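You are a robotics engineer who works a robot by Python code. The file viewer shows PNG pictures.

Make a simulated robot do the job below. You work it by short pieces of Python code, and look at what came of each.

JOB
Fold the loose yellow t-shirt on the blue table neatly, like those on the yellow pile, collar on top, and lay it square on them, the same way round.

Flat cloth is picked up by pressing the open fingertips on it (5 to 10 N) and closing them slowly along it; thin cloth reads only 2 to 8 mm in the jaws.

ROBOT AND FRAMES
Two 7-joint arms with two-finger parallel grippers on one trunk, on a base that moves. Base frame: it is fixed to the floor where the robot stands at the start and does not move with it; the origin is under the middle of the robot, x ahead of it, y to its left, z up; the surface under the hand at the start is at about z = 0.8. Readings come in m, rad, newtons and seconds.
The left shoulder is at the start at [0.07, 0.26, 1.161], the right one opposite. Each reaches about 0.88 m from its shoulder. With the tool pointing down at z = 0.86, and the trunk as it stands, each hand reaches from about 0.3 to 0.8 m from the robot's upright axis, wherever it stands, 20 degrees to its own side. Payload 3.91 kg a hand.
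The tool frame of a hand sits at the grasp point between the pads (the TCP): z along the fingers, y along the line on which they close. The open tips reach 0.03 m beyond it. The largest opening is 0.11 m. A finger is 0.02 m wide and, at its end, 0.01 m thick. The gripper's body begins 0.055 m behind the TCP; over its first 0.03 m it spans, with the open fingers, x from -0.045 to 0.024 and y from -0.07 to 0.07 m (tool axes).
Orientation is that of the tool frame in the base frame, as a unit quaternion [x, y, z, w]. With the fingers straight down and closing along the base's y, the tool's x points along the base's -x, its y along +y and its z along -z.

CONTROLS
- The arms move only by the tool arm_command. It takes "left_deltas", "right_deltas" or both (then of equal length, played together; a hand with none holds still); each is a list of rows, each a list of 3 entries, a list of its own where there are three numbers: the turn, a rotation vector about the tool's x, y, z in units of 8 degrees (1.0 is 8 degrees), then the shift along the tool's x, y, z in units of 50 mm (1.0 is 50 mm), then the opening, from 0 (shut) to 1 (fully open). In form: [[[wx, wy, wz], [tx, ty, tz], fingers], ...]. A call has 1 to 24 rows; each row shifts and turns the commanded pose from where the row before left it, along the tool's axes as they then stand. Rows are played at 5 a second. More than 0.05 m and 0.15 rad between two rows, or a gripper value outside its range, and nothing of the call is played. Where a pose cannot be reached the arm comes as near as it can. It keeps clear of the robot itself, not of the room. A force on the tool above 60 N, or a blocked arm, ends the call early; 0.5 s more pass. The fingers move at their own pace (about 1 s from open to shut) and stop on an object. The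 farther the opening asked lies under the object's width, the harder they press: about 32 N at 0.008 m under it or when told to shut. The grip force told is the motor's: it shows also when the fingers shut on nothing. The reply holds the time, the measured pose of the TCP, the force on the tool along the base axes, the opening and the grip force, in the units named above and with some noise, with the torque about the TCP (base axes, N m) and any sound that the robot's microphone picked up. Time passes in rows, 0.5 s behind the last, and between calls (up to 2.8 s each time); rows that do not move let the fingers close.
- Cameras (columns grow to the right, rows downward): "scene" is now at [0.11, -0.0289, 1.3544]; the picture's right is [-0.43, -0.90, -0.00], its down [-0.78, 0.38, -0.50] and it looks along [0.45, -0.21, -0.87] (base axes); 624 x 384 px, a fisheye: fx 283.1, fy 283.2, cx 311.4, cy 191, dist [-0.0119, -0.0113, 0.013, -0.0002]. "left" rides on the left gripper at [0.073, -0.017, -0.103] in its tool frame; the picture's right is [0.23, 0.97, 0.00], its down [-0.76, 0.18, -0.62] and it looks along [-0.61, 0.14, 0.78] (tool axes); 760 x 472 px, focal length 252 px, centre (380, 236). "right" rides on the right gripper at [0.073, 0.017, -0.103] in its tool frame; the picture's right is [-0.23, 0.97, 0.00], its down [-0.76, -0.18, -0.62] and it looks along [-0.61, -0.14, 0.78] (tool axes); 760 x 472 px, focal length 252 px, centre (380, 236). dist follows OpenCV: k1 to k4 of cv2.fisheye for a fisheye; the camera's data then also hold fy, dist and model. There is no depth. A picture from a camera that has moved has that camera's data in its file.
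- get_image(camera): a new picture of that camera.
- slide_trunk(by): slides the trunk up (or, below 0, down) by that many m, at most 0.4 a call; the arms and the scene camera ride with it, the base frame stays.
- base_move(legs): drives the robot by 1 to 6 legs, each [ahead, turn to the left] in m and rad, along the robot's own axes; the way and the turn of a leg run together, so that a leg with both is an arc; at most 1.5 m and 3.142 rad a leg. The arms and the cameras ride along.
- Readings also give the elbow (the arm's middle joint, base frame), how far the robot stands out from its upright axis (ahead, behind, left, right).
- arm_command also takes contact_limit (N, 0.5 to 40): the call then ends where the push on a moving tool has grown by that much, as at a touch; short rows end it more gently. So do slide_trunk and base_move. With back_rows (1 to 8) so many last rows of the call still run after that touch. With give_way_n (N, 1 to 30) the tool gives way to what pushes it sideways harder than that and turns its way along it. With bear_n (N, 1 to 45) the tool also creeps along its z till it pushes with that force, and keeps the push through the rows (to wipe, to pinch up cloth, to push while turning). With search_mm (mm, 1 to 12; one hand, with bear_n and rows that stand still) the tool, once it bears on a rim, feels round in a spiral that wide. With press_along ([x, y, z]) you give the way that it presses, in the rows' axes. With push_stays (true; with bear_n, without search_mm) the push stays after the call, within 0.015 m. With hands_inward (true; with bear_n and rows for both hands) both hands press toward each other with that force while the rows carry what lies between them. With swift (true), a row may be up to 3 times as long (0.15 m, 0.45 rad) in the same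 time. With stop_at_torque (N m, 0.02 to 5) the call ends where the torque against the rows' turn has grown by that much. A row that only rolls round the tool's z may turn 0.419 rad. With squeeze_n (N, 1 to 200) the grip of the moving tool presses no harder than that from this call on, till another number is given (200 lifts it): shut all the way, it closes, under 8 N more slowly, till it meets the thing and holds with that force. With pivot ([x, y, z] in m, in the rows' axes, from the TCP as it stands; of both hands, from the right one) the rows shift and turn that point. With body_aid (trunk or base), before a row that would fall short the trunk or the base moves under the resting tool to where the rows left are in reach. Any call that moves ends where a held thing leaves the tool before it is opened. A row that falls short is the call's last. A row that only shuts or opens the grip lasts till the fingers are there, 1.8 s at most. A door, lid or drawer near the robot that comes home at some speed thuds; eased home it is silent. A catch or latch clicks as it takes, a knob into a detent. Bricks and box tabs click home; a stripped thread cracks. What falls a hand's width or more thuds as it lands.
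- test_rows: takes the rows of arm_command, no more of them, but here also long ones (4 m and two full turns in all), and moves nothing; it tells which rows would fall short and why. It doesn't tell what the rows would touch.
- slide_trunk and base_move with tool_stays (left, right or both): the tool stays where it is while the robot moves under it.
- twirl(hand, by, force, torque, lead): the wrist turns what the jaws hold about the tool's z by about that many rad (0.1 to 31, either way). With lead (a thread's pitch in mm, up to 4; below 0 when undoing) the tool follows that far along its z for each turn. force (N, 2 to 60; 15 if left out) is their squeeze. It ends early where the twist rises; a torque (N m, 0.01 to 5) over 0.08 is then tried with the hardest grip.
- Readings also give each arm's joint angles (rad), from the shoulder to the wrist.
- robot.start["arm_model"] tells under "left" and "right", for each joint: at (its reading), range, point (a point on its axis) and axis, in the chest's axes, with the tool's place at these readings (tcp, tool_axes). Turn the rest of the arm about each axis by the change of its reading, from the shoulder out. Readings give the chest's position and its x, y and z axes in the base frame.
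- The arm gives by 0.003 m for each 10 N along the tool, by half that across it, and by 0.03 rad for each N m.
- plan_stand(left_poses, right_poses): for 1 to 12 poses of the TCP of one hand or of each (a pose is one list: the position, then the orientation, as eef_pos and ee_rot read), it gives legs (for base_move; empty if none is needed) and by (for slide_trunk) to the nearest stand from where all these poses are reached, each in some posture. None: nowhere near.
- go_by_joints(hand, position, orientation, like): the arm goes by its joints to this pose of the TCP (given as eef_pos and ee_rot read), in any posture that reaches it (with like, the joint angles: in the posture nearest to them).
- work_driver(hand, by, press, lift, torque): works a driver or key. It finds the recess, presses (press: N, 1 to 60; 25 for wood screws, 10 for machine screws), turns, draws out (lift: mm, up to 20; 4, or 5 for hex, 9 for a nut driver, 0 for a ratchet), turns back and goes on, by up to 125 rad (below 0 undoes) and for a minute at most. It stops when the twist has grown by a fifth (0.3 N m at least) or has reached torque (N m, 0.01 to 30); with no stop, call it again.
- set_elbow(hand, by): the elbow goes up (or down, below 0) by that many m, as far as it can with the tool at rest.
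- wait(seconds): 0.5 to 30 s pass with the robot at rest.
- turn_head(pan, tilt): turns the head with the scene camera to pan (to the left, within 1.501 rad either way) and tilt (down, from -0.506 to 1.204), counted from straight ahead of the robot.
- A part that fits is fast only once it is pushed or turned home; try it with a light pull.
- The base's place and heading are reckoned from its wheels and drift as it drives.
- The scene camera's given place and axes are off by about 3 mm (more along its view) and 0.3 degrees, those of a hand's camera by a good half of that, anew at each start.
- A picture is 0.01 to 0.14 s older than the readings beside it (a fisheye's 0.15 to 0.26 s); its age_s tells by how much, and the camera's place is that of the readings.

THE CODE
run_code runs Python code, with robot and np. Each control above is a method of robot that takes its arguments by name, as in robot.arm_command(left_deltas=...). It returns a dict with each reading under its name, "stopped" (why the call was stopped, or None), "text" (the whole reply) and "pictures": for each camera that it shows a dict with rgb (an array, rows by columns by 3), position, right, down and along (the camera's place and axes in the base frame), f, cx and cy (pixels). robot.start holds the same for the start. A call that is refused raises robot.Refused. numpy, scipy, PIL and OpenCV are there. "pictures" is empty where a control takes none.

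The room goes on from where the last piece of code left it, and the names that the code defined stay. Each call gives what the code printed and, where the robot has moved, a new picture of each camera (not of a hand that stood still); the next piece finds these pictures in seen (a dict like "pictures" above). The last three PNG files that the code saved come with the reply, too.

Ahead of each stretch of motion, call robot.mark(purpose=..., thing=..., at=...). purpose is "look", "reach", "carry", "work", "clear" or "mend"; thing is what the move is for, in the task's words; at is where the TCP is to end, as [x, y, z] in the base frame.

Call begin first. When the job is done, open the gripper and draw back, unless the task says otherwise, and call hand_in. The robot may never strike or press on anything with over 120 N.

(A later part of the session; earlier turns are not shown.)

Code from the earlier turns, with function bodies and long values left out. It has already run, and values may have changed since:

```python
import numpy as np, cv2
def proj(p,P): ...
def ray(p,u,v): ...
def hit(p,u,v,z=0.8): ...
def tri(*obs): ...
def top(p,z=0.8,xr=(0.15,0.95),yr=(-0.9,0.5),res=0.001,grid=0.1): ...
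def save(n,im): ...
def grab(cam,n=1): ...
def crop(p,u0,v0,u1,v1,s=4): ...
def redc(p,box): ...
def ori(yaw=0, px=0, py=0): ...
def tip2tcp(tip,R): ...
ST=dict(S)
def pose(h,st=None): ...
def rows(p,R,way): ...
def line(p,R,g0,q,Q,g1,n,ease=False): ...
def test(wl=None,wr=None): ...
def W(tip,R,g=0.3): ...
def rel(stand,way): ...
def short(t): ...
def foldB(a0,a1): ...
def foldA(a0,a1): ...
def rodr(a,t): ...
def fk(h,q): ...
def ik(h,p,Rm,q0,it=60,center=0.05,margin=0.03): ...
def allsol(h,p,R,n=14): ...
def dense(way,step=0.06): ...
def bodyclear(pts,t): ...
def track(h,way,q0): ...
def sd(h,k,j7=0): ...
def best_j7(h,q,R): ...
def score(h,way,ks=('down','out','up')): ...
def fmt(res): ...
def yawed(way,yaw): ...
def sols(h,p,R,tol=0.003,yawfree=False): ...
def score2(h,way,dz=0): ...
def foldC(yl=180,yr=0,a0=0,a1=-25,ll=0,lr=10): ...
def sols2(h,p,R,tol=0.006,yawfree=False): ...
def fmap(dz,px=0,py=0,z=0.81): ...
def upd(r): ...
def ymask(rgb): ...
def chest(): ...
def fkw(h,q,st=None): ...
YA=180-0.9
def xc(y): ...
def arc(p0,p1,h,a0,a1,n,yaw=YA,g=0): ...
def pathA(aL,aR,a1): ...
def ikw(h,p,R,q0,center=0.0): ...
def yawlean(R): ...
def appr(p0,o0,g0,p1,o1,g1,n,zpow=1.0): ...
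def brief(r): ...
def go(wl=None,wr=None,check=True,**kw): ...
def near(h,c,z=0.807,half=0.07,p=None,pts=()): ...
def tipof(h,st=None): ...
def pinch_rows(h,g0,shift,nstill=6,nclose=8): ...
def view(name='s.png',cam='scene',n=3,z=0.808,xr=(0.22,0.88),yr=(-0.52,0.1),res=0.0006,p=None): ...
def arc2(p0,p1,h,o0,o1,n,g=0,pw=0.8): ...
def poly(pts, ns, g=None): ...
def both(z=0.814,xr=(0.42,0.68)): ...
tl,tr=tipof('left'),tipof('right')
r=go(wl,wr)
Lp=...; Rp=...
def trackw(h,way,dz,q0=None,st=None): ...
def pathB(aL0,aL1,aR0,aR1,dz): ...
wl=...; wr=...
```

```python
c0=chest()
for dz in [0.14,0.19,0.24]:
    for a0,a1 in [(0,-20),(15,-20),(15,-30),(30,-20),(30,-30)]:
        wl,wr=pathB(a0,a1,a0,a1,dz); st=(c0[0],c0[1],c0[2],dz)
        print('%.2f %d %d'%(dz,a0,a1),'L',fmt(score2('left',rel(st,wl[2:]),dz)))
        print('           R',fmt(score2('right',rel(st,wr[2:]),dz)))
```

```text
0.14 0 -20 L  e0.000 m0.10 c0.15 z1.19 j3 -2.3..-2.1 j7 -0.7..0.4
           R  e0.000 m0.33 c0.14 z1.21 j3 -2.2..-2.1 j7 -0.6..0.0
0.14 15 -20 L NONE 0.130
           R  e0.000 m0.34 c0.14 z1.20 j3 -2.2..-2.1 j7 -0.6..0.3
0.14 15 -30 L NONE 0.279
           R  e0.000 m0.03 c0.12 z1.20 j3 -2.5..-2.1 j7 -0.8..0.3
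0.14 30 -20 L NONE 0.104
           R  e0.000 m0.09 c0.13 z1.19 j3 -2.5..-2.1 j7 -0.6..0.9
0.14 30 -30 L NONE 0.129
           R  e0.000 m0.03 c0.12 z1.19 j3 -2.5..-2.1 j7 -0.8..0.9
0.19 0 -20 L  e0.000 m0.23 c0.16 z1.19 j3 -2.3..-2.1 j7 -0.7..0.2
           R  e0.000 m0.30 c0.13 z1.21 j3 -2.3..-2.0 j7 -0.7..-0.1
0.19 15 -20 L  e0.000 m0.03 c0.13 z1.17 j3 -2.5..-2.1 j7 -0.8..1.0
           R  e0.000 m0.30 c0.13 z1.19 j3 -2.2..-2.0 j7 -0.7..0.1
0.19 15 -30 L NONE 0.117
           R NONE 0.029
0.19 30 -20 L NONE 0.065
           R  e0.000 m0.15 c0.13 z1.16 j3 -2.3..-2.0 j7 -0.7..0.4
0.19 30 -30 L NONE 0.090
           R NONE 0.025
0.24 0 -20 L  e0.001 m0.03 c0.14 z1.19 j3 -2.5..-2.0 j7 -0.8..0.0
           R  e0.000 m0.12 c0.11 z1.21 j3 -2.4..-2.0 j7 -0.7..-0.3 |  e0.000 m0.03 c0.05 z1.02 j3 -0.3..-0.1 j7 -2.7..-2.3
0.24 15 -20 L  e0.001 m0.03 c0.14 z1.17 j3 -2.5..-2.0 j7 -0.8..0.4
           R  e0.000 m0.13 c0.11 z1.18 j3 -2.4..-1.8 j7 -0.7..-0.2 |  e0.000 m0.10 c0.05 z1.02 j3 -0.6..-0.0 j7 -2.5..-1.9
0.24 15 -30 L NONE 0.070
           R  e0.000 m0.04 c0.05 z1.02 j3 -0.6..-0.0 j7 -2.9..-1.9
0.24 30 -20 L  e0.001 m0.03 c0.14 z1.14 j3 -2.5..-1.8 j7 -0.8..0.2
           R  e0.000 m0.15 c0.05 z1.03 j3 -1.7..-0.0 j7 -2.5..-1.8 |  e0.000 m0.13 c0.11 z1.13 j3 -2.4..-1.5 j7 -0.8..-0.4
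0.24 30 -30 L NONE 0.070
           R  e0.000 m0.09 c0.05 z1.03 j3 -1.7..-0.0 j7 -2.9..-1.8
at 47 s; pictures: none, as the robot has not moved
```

```python
robot.mark(purpose="reach",thing="near side of the yellow t-shirt",at=list(map(float,ST['left_eef_pos'])))
r=upd(robot.slide_trunk(by=0.12,tool_stays='both')); brief(r); print(chest())
for aL0 in [0,12,22]:
    wl,wr=pathB(aL0,-20,30,-25,chest()[3]); print(aL0,short(test(dense([(*pose('left'),.3)]+wl,0.049)[1:24],None)))
print(short(test(None,wr)))
```

```text
t 49.6 stopped None
  left tip [ 0.4466 -0.0884  0.8579] ypp [1.797e+02 4.050e+01 1.000e-01] F [-1.2, -0.4, 0.7] gap 0.0336 grip 0.1 q [1.061, 0.621, -2.135, 2.11, -0.463, -1.473, -0.572] el [0.404, 0.149, 1.189]
  right tip [ 0.5183 -0.4309  0.8577] ypp [179.2  41.9  -0.2] F [-0.3, -0.2, -0.1] gap 0.0322 grip 0.1 q [1.255, 0.278, -2.194, 1.761, -0.518, -1.107, -0.546] el [0.373, -0.653, 1.228]
   ['robot x, y, heading: [0.0051, -0.2648, -0.131]']
(np.float64(0.0034), np.float64(-0.2621), np.float64(-7.505747116213785), np.float64(0.1996))
0 left hand would fall short: row 7, 8, 9, 10, 11, 12, 13, 14, 15, 16, 17 (row 7: joint 6 at its end; short by 0.036 m and 0.035 rad; another posture of the arm reaches the last pose)
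12 left hand would fall short: row 8, 9, 10, 11, 12, 13, 14, 15, 16, 17 (row 8: joint 6 at its end; short by 0.025 m and 0.035 rad; another posture of the arm reaches the last pose)
22 left hand would fall short: row 9, 10 (row 9: joint 6 at its end; short by 0.033 m and 0.052 rad; another posture of the arm reaches the last pose)
every row is in reach
at 50 s; pictures: scene
```

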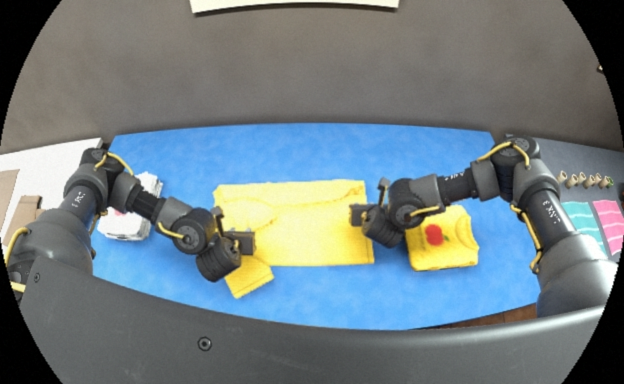

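```python
tl=tipof('left')
def foldBL(a0,a1,n=(4,4,2),dy=0):
    return poly([([0.297,-0.08,0.805],(YA,a0,0),0),([0.44,-0.083,0.94],(YA,(a0+a1)/2,0),0),([0.573,-0.085,0.826],(YA,a1,0),0),([0.63,-0.085,0.826],(YA,a1+10,0),0)],n)
for mid,am in [([0.44,-0.085,0.86],0),([0.42,-0.085,0.85],-10),([0.44,-0.1,0.86],10)]:
  for a0 in [0,10,18]:
    w=poly([(tl,(YA,40,0),.3),(mid,(YA,am,0),.3),([0.297,-0.08,0.835],(YA,a0,0),.3),([0.297,-0.08,0.805],(YA,a0,0),.3)],[7,5,1])+foldBL(a0,-20)
    print(mid,am,a0,short(test(w,None)))
for a0 in [0,12]:
    R=ori(YA,a0); (pp,RR_,_),=rel(chest(),[W([0.297,-0.08,0.85],R)]); Q,mg,el,cl=sols2('left',pp,RR_)
    o=np.argsort(Q[:,5]); print(a0); print(np.c_[Q,mg,cl][o][::max(1,len(o)//12)].round(2))
```

```text
[0.44, -0.085, 0.86] 0 0 left hand would fall short: row 15, 16, 17, 18, 19, 20, 21, 22 (row 15: joint 6 at its end; short by 0.035 m and 0.035 rad; another posture of the arm reaches the last pose)
[0.44, -0.085, 0.86] 0 10 left hand would fall short: row 16, 17, 18, 19, 20, 21, 22 (row 16: joint 6 at its end; short by 0.048 m and 0.07 rad; another posture of the arm reaches the last pose)
[0.44, -0.085, 0.86] 0 18 left hand would fall short: row 16, 17, 18, 19, 20, 21, 22 (row 16: joint 6 at its end; short by 0.02 m and 0.035 rad; another posture of the arm reaches the last pose)
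[0.42, -0.085, 0.85] -10 0 every row is in reach
[0.42, -0.085, 0.85] -10 10 every row is in reach
[0.42, -0.085, 0.85] -10 18 every row is in reach
[0.44, -0.1, 0.86] 10 0 left hand would fall short: row 15, 16, 17, 18, 19, 20, 21, 22 (row 15: joint 6 at its end; short by 0.035 m and 0.035 rad; another posture of the arm reaches the last pose)
[0.44, -0.1, 0.86] 10 10 left hand would fall short: row 16, 17, 18, 19, 20, 21, 22 (row 16: joint 6 at its end; short by 0.048 m and 0.07 rad; another posture of the arm reaches the last pose)
[0.44, -0.1, 0.86] 10 18 left hand would fall short: row 16, 17, 18, 19, 20, 21, 22 (row 16: joint 6 at its end; short by 0.023 m and 0.035 rad; another posture of the arm reaches the last pose)
0
[[ 0.38  0.64 -1.57  2.26  1.45 -1.95 -2.9   0.02  0.15]
 [ 0.26  0.63 -1.39  2.26  1.3  -1.95 -2.89  0.06  0.15]
 [ 0.28  0.62 -1.41  2.23  1.35 -1.95 -2.93  0.06  0.16]
 [ 0.31  0.63 -1.47  2.23  1.4  -1.95 -2.93  0.06  0.16]
 [-0.35  0.1  -0.23  2.26  0.05 -1.9  -2.82  0.11  0.1 ]
 [-0.33  0.16 -0.3   2.26  0.15 -1.9  -2.83  0.11  0.11]
 [-0.36 -0.23  0.16  2.26 -0.5  -1.9  -2.78  0.11  0.06]
 [-0.27  0.3  -0.49  2.26  0.4  -1.9  -2.85  0.11  0.13]
 [-0.37 -0.11  0.02  2.26 -0.3  -1.9  -2.8   0.11  0.07]
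 [-0.37 -0.14  0.05  2.26 -0.35 -1.9  -2.79  0.11  0.07]
 [-0.32  0.19 -0.34  2.26  0.2  -1.9  -2.84  0.11  0.11]
 [ 0.95  0.59 -1.79  2.23 -1.45 -0.75  0.2   0.02  0.17]
 [ 1.4   0.32 -2.5   2.26 -0.8  -0.7   0.27  0.07  0.15]
 [ 1.34  0.4  -2.36  2.26 -0.95 -0.7   0.26  0.21  0.16]]
12
[[-0.48 -0.13  0.12  2.33 -0.7  -1.65 -2.51  0.18  0.07]
 [ 0.18  0.74 -1.44  2.33  0.85 -1.65 -2.41  0.18  0.15]
 [-0.43 -0.34  0.36  2.33 -1.   -1.65 -2.52  0.06  0.04]
 [ 0.67  0.65 -2.17  2.33  1.4  -1.65 -2.39  0.07  0.15]
 [ 0.64  0.64 -2.13  2.31  1.45 -1.65 -2.47  0.02  0.15]
 [ 0.49  0.7  -1.89  2.31  1.25 -1.65 -2.47  0.2   0.15]
 [ 0.22  0.72 -1.5   2.31  0.95 -1.65 -2.47  0.2   0.15]
 [ 0.18  0.72 -1.43  2.31  0.9  -1.65 -2.46  0.2   0.15]
 [-0.46 -0.1   0.09  2.31 -0.7  -1.65 -2.46  0.2   0.08]
 [-0.46  0.   -0.02  2.31 -0.55 -1.65 -2.46  0.2   0.09]
 [-0.2   0.57 -0.83  2.31  0.4  -1.65 -2.46  0.2   0.15]
 [-0.43  0.23 -0.29  2.31 -0.2  -1.65 -2.46  0.2   0.12]
 [-0.38  0.36 -0.45  2.31  0.   -1.65 -2.46  0.2   0.14]]
at 50 s; pictures: scene
```

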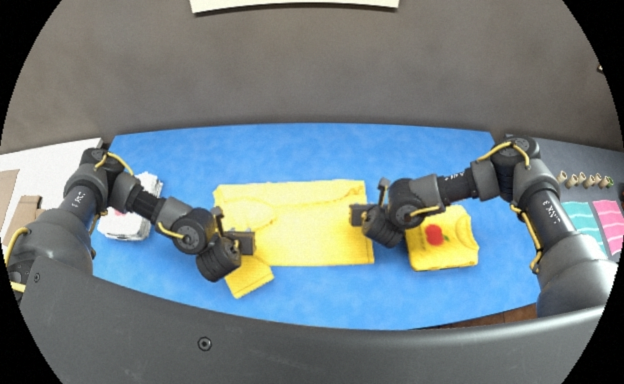

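```python
tr=tipof('right')
wr=poly([(tr,(YA,42,0),.3),([0.615,-0.428,0.856],(YA,16,0),.12),([0.627,-0.428,0.835],(YA,12,0),.12),([0.625,-0.428,0.8175],(YA,12,0),.12),([0.548,-0.43,0.8165],(YA,18,0),.12),([0.52,-0.43,0.855],(YA,30,0),.3)],[6,2,2,8,3])
wl=poly([(tipof('left'),(YA,40,0),.3),([0.42,-0.085,0.852],(YA,-10,0),.3)],[21])
robot.mark(purpose="mend",thing="curled hem corner of the yellow t-shirt",at=wr[-1][0].tolist())
r=go(wl,wr)
if r:
    Rp=grab('right',2); save('a.png',top(Rp,z=0.812,xr=(0.48,0.68),yr=(-0.5,-0.15),res=0.0004,grid=0.02)); C2=view(z=0.812)
```

```text
t 54.4 stopped None
  left tip [ 0.4236 -0.0842  0.8515] ypp [ 1.789e+02 -3.200e+00 -1.000e-01] F [0.0, 0.0, -0.3] gap 0.0336 grip 0.0 q [0.017, -0.019, -0.061, 1.939, -0.014, -2.012, -2.955] el [0.143, -0.027, 0.983]
  right tip [ 0.52   -0.4301  0.8561] ypp [179.1  30.1   0.5] F [-0.1, 0.3, 0.1] gap 0.0331 grip 0.1 q [1.262, 0.283, -2.032, 1.688, -0.81, -0.841, -0.445] el [0.375, -0.653, 1.235]
   ["left joints allow a turn about the tool's z of: [0.175, -2.094]", "right joints allow a turn about the tool's z of: [6.283, -2.967]", 'robot x, y, heading: [0.0051, -0.2648, -0.131]']
at 54 s; pictures: scene, right, left, a.png, s.png
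```

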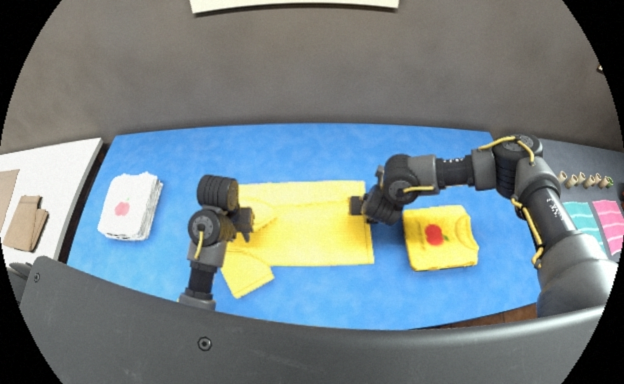

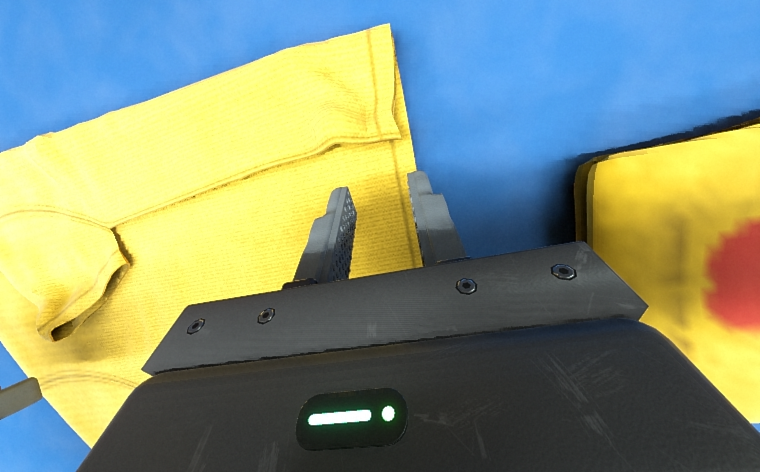

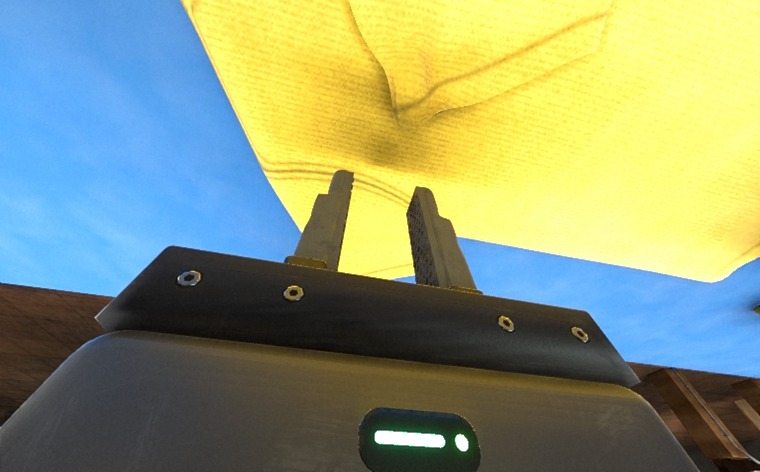

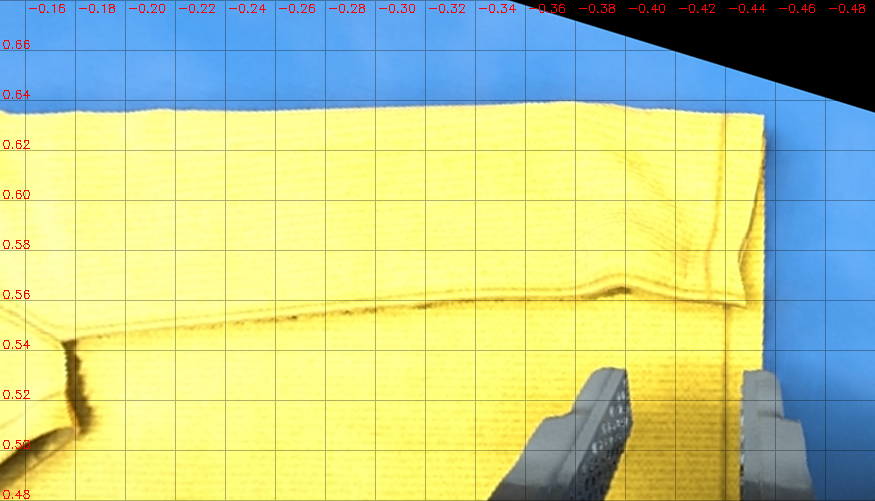

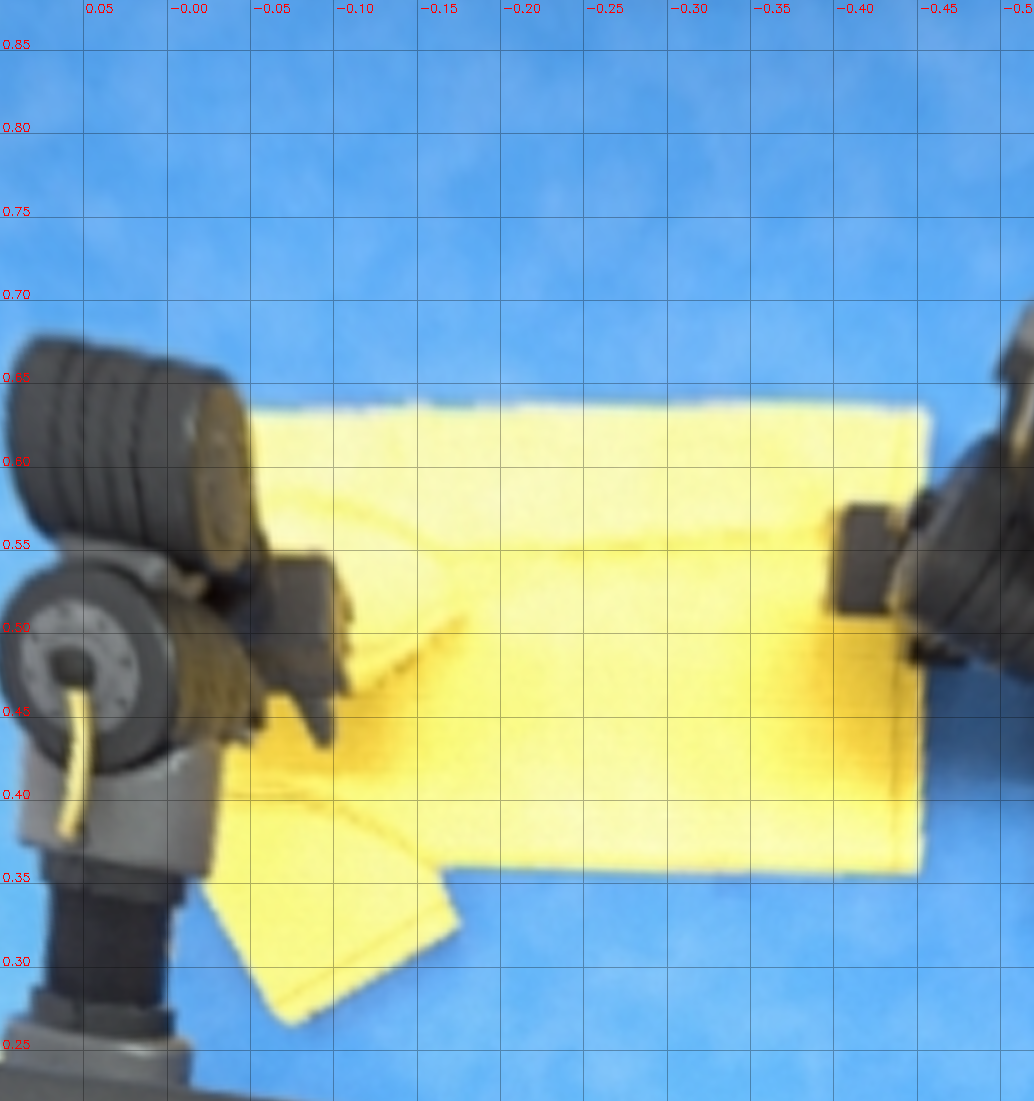

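```python
dz=chest()[3]; tl=tipof('left')
def pB(a0,am,a1,yaw=YA,n=(4,1,5,5,3)):
    return poly([(tl,(YA,-3,0),.3),([0.297,-0.08,0.835],(yaw,a0,0),.3),([0.297,-0.08,0.805],(yaw,a0,0),0),([0.44,-0.083,0.94],(yaw,am,0),0),([0.57,-0.085,0.826],(yaw,a1,0),0),([0.63,-0.085,0.826],(yaw,a1+8,0),0)],(6,)+n[1:])
for a0,am,a1 in [(30,15,-10),(35,15,-15),(40,18,-15),(40,18,-20),(30,18,-20),(45,20,-15)]:
    w=pB(a0,am,a1); qs,E,M,C,Z=trackw('left',w,dz); print(a0,am,a1,'e%.3f m%.2f c%.2f z%.2f'%(E,M,C,Z),qs[7].round(2),qs[-4].round(2),'\n    ',short(test(w,None)))
```

```text
30 15 -10 e0.005 m0.03 c0.08 z0.98 [ 0.43  0.76 -1.47  2.24 -0.72 -1.53 -0.82] [ 0.47 -0.05  0.14  1.22 -0.35 -1.87 -2.78] 
     every row is in reach
35 15 -15 e0.011 m0.03 c0.08 z0.98 [ 0.6   0.7  -1.72  2.23 -0.85 -1.61 -0.51] [ 0.53 -0.04  0.16  1.1  -0.35 -1.91 -2.78] 
     left hand would fall short: row 14, 15 (row 14: joint 6 at its end; short by 0.031 m and 0.087 rad; another posture of the arm reaches the last pose)
40 18 -15 e0.004 m0.03 c0.08 z0.98 [ 0.68  0.64 -1.88  2.21 -0.91 -1.71 -0.32] [ 0.53 -0.04  0.16  1.1  -0.35 -1.91 -2.78] 
     left hand would fall short: row 4, 6 (row 4: the arm can't take that pose from this posture; short by 0.008 m and 0.035 rad; another posture of the arm reaches the last pose)
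40 18 -20 e0.015 m0.03 c0.08 z0.98 [ 0.68  0.64 -1.88  2.21 -0.91 -1.71 -0.32] [ 0.59 -0.03  0.15  0.98 -0.27 -1.93 -2.84] 
     left hand would fall short: row 4, 6, 14, 15, 16, 17 (row 4: the arm can't take that pose from this posture; short by 0.008 m and 0.035 rad; another posture of the arm reaches the last pose)
30 18 -20 e0.015 m0.03 c0.08 z0.98 [ 0.46  0.75 -1.51  2.24 -0.76 -1.54 -0.76] [ 0.59 -0.03  0.15  0.98 -0.27 -1.93 -2.84] 
     left hand would fall short: row 14, 15 (row 14: joint 6 at its end; short by 0.009 m and 0.035 rad; another posture of the arm reaches the last pose)
45 20 -15 e0.001 m0.03 c0.08 z0.98 [ 0.77  0.56 -2.09  2.18 -0.81 -1.8  -0.23] [ 0.53 -0.04  0.16  1.1  -0.35 -1.91 -2.78] 
     left hand would fall short: row 6, 19, 20 (row 6: the arm would meet the robot's body; short by 0.025 m and 0.14 rad; another posture of the arm reaches the last pose)
at 54 s; pictures: scene
```

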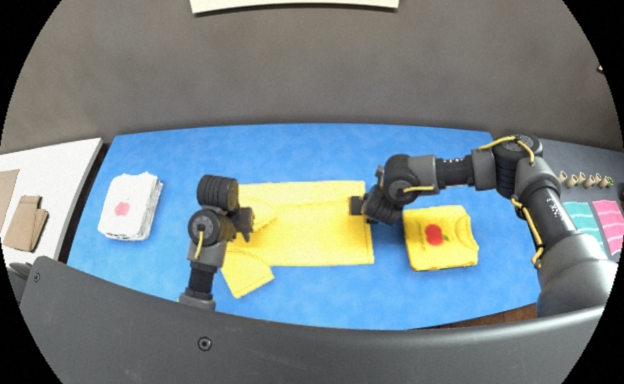

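```python
wl=poly([(tipof('left'),(YA,-3,0),.3),([0.36,-0.083,0.848],(YA,16,0),.3),([0.295,-0.082,0.832],(YA,30,0),.3)],[5,5])
wr=poly([(tipof('right'),(YA,30,0),.3),([0.44,-0.427,0.85],(YA,30,0),.3),([0.373,-0.424,0.832],(YA,30,0),.3)],[5,5])
robot.mark(purpose="reach",thing="near sleeve and hem corner of the yellow t-shirt",at=wl[-1][0].tolist())
r=go(wl,wr)
if r:
    Lp=grab('left',2); Rp=grab('right',2)
    a=near('left',(0.30,-0.085),p=Lp,pts=[(0.287,-0.082+s) for s in(-0.0265,-0.0165,0.0165,0.0265)]); b=near('right',(0.38,-0.43),p=Rp,pts=[(0.365,-0.424+s) for s in(-0.0265,-0.0165,0.0165,0.0265)])
    save('a.png',np.hstack([a[:560,:560],b[:560,:560]])); C2=view(z=0.808)
```

```text
t 56.8 stopped None
  left tip [ 0.2944 -0.0817  0.8315] ypp [179.3  30.4   0. ] F [-1.2, -0.2, 0.3] gap 0.0336 grip 0.1 q [0.276, 0.67, -1.333, 2.253, -1.19, -1.693, -0.464] el [0.226, 0.184, 1.059]
  right tip [ 0.3733 -0.4231  0.8314] ypp [179.1  30.   -0.4] F [-0.2, 0.0, -0.1] gap 0.0331 grip 0.0 q [1.063, 0.23, -2.054, 1.974, -1.272, -1.21, 0.11] el [0.349, -0.63, 1.166]
   ["left joints allow a turn about the tool's z of: [2.443, -3.491]", "right joints allow a turn about the tool's z of: [6.283, -3.491]", 'robot x, y, heading: [0.0051, -0.2648, -0.131]']
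at 57 s; pictures: scene, right, left, a.png, s.png
```

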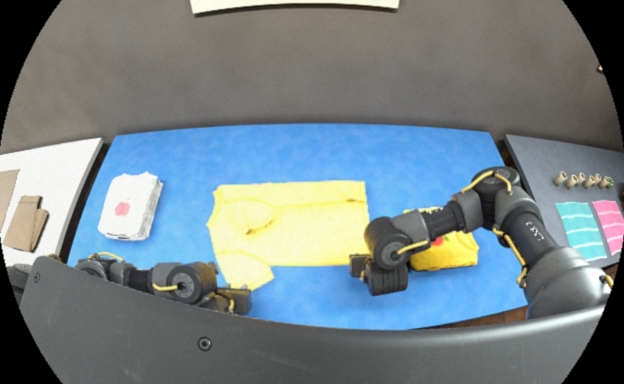

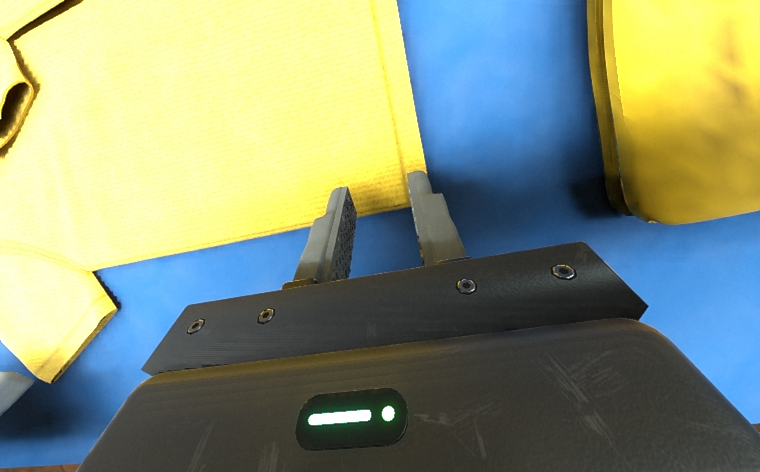

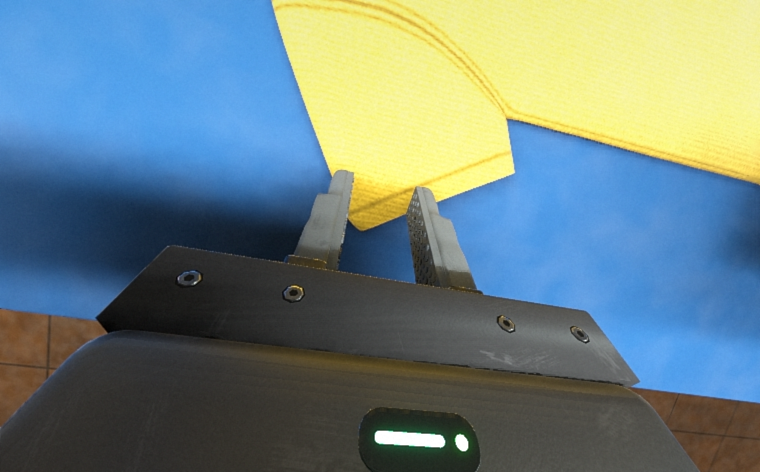

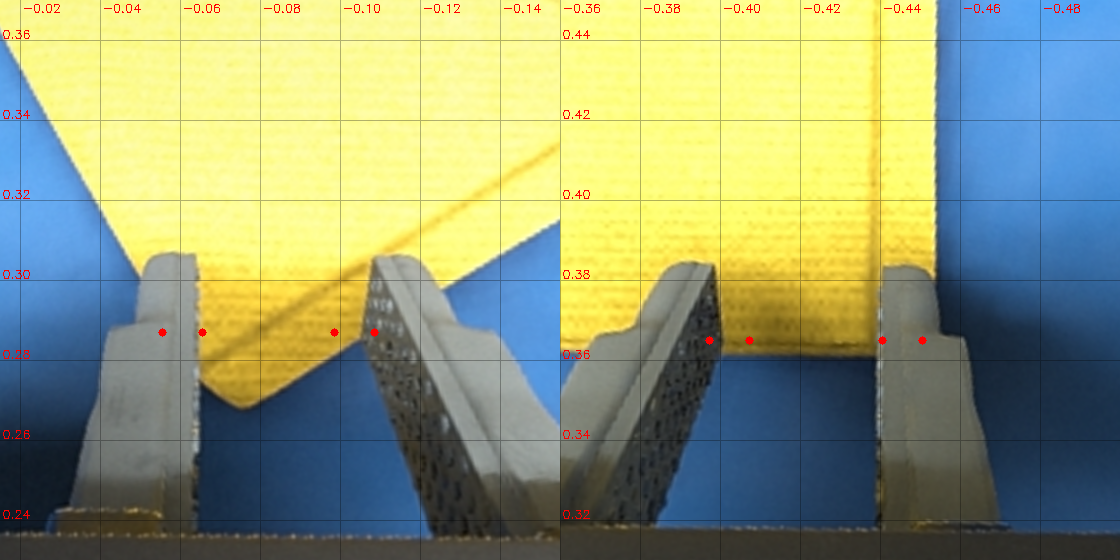

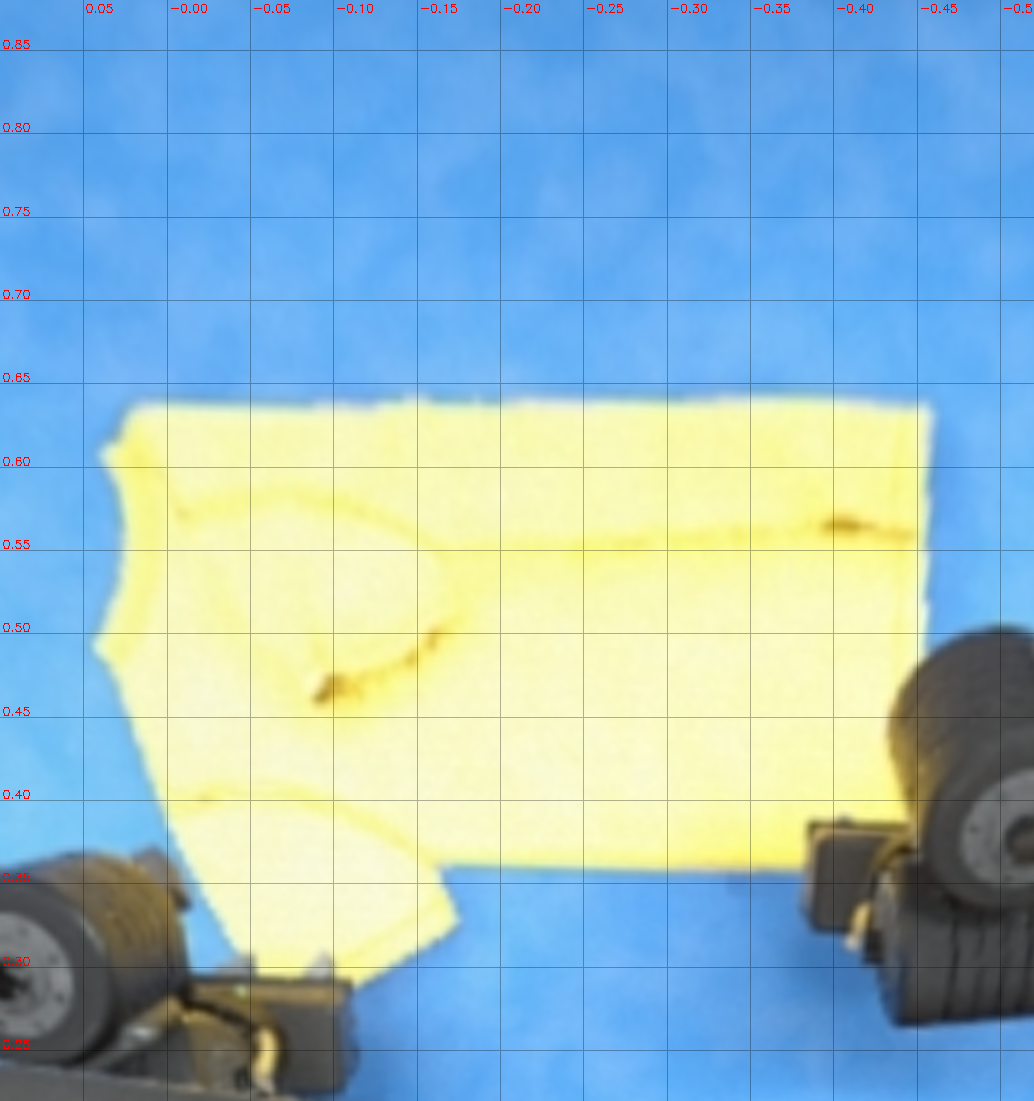

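```python
RL=RR=ori(YA,30)
dl=line(*pose('left'),0.3,tip2tcp([0.297,-0.084,0.815],RL),RL,0.3,3); dr=line(*pose('right'),0.3,tip2tcp([0.376,-0.424,0.815],RR),RR,0.3,3)
def foldBpaths(tl,tr,aL=-12,aR=-25):
    wl=poly([(tl,(YA,30,0),0),((np.array(tl)*[1,1,0]+[0.03,0,0.845]),(YA,29,0),0),([0.435,-0.085,0.938],(YA,21,0),0),([0.465,-0.086,0.936],(YA,16,0),0),([0.570,-0.088,0.828],(YA,aL,0),0)],[3,6,2,9])
    wr=poly([(tr,(YA,30,0),0),((np.array(tr)*[1,1,0]+[0.014,0,0.826]),(YA,25,0),0),([0.432,-0.416,0.862],(YA,8,0),0),([0.444,-0.417,0.861],(YA,2,0),0),([0.478,-0.421,0.826],(YA,aR,0),0)],[3,6,2,9])
    return wl,wr
wl,wr=foldBpaths([0.301,-0.084,0.807],[0.38,-0.413,0.807])
t=test(dl[-1:]+wl,dr[-1:]+wr); print(short(t))
if 'every row' in t:
    robot.mark(purpose="reach",thing="near sleeve and hem corner of the yellow t-shirt",at=tip2tcp([0.301,-0.084,0.807],RL).tolist())
    r=go(dl,dr)
    r=go(pinch_rows('left',0.3,[0,0,0]),pinch_rows('right',0.3,[0,0.012,0]),check=False,bear_n=7,squeeze_n=15)
    C2=view(z=0.808)
```

```text
every row is in reach
t 58.0 stopped None
  left tip [ 0.2975 -0.0838  0.8149] ypp [178.8  29.9  -0.2] F [-1.0, -0.3, 0.3] gap 0.0336 grip 0.1 q [0.387, 0.644, -1.485, 2.189, -1.234, -1.66, -0.309] el [0.255, 0.171, 1.064]
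  right tip [ 0.376  -0.4252  0.8152] ypp [178.9  30.1  -0.2] F [-0.3, -0.6, 0.5] gap 0.0331 grip 0.1 q [1.084, 0.246, -2.136, 1.939, -1.019, -1.203, -0.075] el [0.35, -0.638, 1.171]
   ["left joints allow a turn about the tool's z of: [2.618, -3.491]", "right joints allow a turn about the tool's z of: [6.283, -3.316]", 'robot x, y, heading: [0.0051, -0.2648, -0.131]']
t 61.9 stopped None
  left tip [ 0.3031 -0.0843  0.8068] ypp [179.   30.    0.3] F [-0.3, -1.5, 7.3] gap 0.0029 grip 18.1 q [0.426, 0.621, -1.527, 2.147, -1.281, -1.642, -0.229] el [0.267, 0.163, 1.064]
  right tip [ 0.3825 -0.4136  0.8068] ypp [ 1.788e+02  3.030e+01 -1.000e-01] F [-0.6, -1.2, 7.9] gap 0.0038 grip 17.0 q [1.08, 0.216, -2.149, 1.885, -0.956, -1.185, -0.122] el [0.352, -0.627, 1.169]
   ["left joints allow a turn about the tool's z of: [2.793, -3.316]", "right joints allow a turn about the tool's z of: [6.283, -3.316]", 'robot x, y, heading: [0.0051, -0.2648, -0.131]']
at 62 s; pictures: scene, right, left, s.png
```

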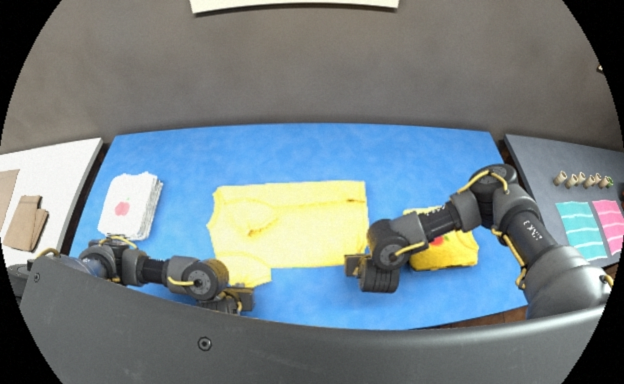

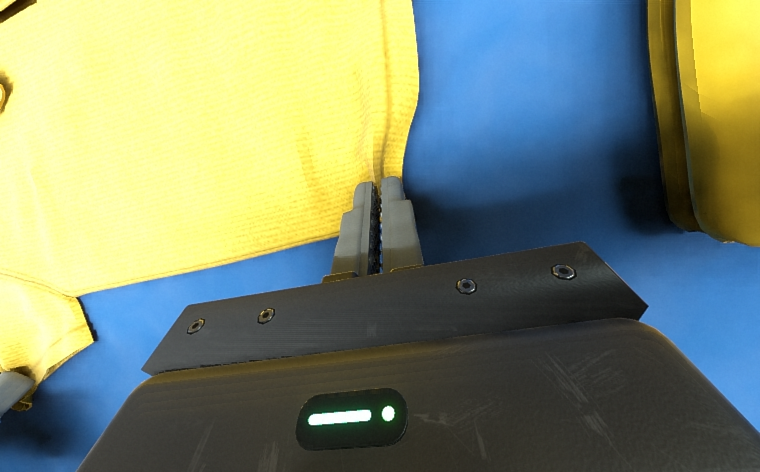

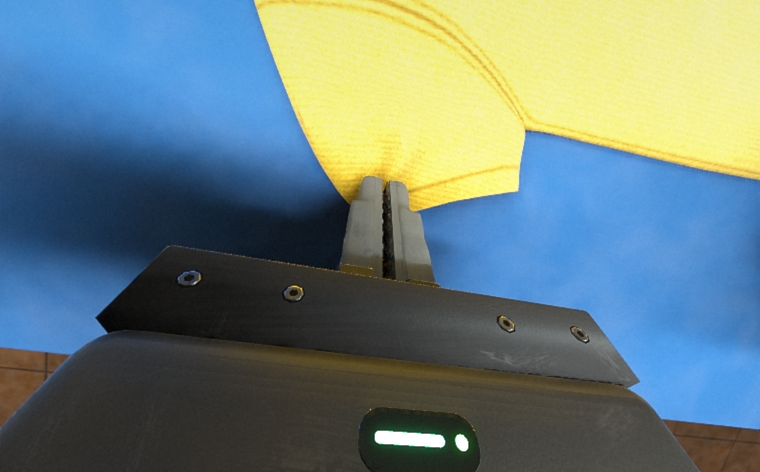

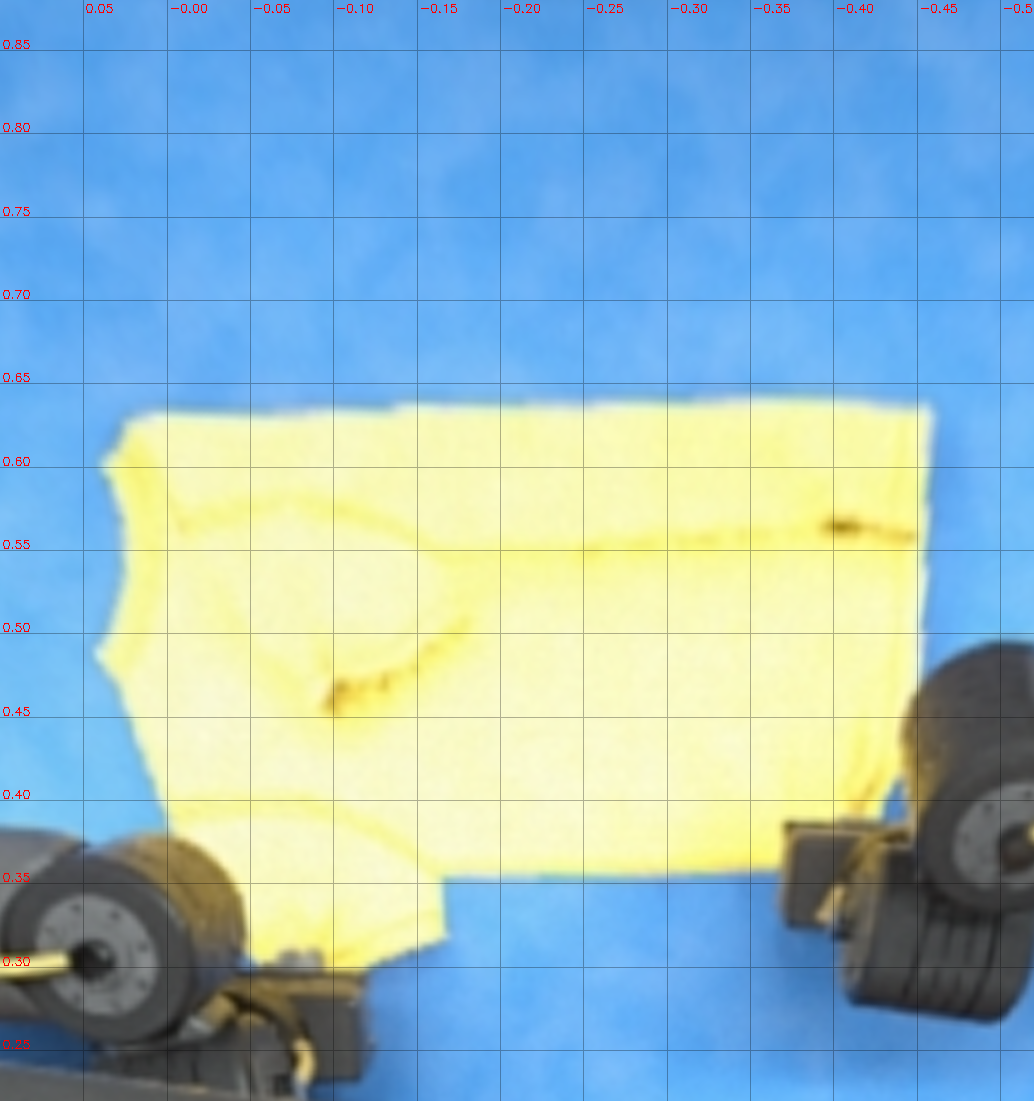

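```python
def foldBpaths(tl,tr,aL=-10,aR=-25):
    wl=poly([(tl,(YA,30,0),0),((np.array(tl)*[1,1,0]+[0.03,0,0.845]),(YA,29,0),0),([0.415,-0.085,0.928],(YA,22,0),0),([0.440,-0.086,0.928],(YA,17,0),0),([0.541,-0.087,0.828],(YA,aL,0),0)],[3,6,2,10])
    wr=poly([(tr,(YA,30,0),0),((np.array(tr)*[1,1,0]+[0.014,0,0.826]),(YA,25,0),0),([0.425,-0.416,0.858],(YA,8,0),0),([0.437,-0.417,0.858],(YA,2,0),0),([0.469,-0.420,0.826],(YA,aR,0),0)],[3,6,2,10])
    return wl,wr
for aL,aR in [(-12,-30),(-10,-26),(-7,-22)]:
    wl,wr=foldBpaths(tipof('left'),tipof('right'),aL,aR); t=test(wl,wr)
    for h,w in [('left',wl),('right',wr)]:
        qs,E,M,C,Z=trackw(h,w,chest()[3]); print(h,'e%.3f m%.2f'%(E,M),qs[-1].round(2))
    print(aL,aR,short(t))
    if 'every row' in t: break
robot.mark(purpose="work",thing="fold the near side of the yellow t-shirt",at=wl[-1][0].tolist())
r=go(wl,wr)
if r: Lp,Rp=both(xr=(0.40,0.66)); C2=view(z=0.812)
```

```text
left e0.000 m0.03 [ 0.42 -0.08  0.18  1.31 -0.38 -1.95 -2.77]
right e0.018 m0.03 [ 1.27 -0.23 -2.54  0.63 -1.07  0.91 -0.68]
-12 -30 right hand would fall short: row 21 (row 21: joint 3 at its end; short by 0.005 m and 0.035 rad; another posture of the arm reaches the last pose)
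left e0.000 m0.03 [ 0.4  -0.08  0.17  1.35 -0.4  -1.93 -2.76]
right e0.000 m0.08 [ 1.3  -0.2  -2.48  0.7  -1.05  0.78 -0.65]
-10 -26 every row is in reach
t 70.3 stopped None
  left tip [ 0.5411 -0.0873  0.825 ] ypp [179.  -10.2  -0. ] F [0.0, 0.1, -0.7] gap 0.0029 grip 16.9 q [0.382, -0.047, 0.072, 1.354, -0.164, -1.913, -2.913] el [0.272, -0.051, 1.022]
  right tip [ 0.4687 -0.4192  0.8235] ypp [179.6 -26.4  -0.3] F [0.0, -0.2, 0.5] gap 0.0036 grip 15.8 q [1.206, -0.255, -2.421, 0.461, -1.248, 0.766, -0.88] el [0.38, -0.457, 1.211]
   ["left joints allow a turn about the tool's z of: [0.698, -2.443]", "right joints allow a turn about the tool's z of: [4.014, -2.443]", 'robot x, y, heading: [0.0051, -0.2648, -0.131]']
at 71 s; pictures: scene, right, left, a.png, s.png
```

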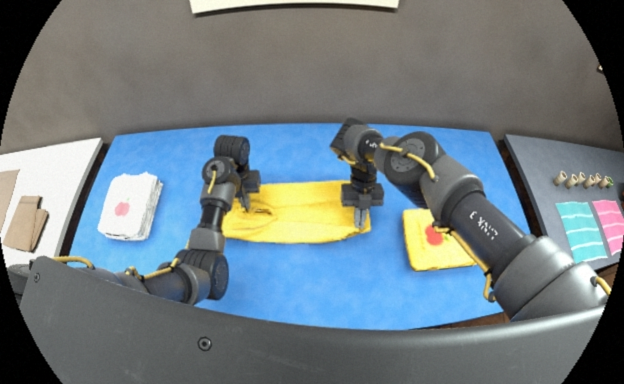

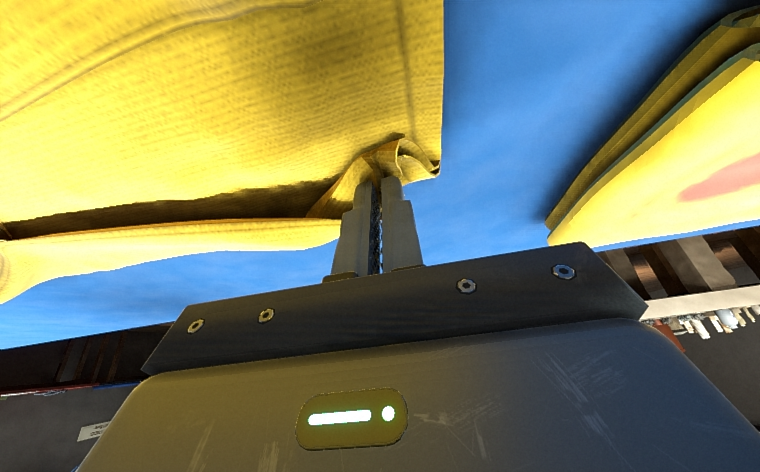

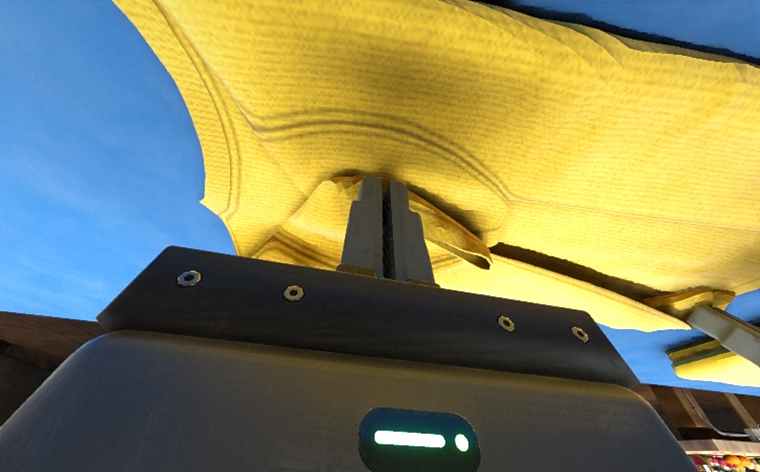

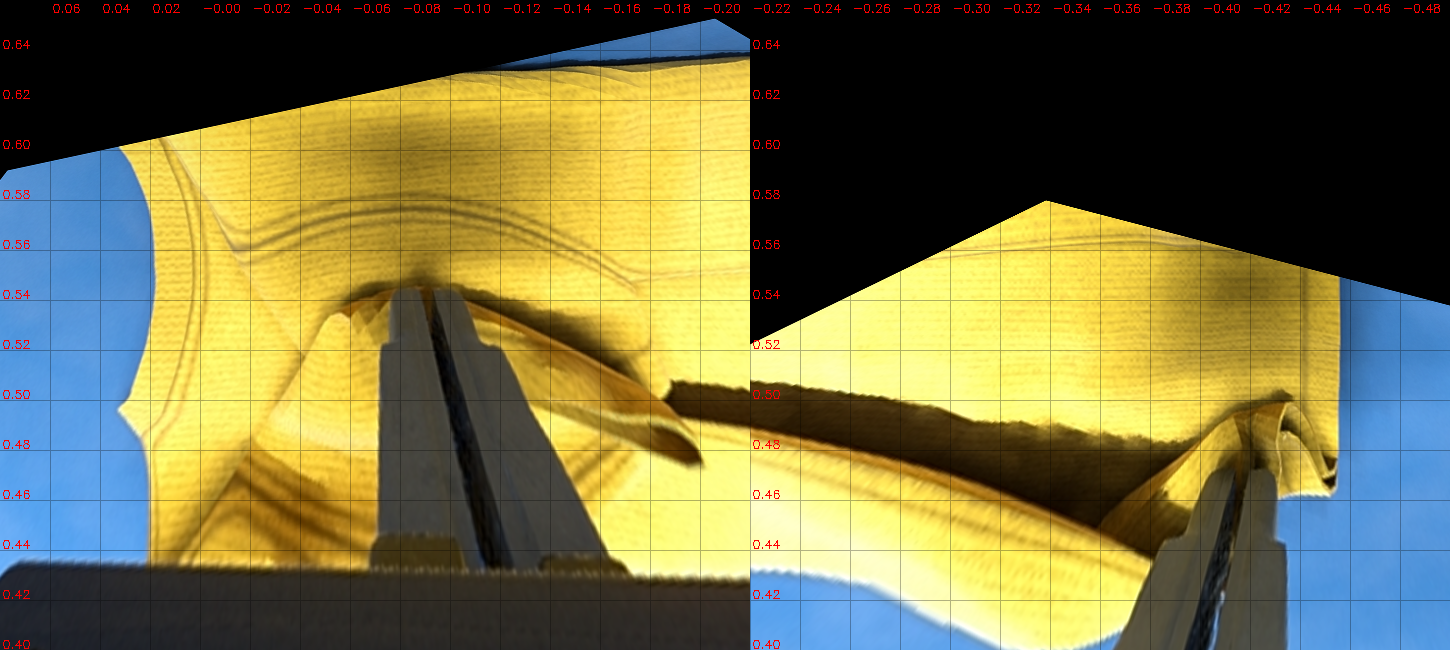

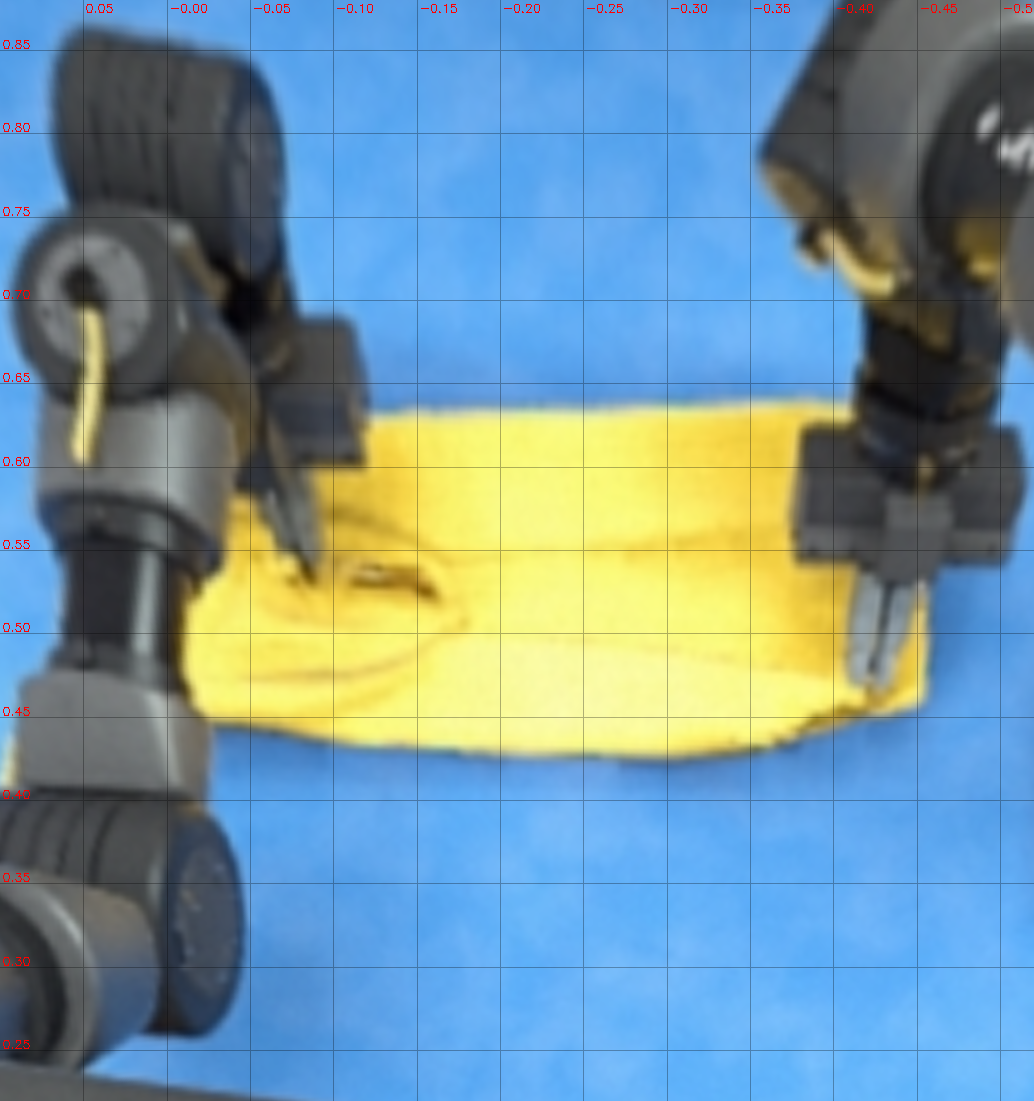

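```python
save('a.png',crop(C2,205,170,385,260,7))
save('b.png',crop(Rp,0,110,460,320,3))
save('c.png',crop(Lp,200,140,760,350,2.5))
print('armpit',tri((Lp,492,254),(Rp,2,240)))
```

```text
armpit (array([ 0.5018162 , -0.18569663,  0.82094125]), [np.float64(0.0014659845580034653), np.float64(0.0014659845580035353)])
at 71 s; pictures: a.png, b.png, c.png
```

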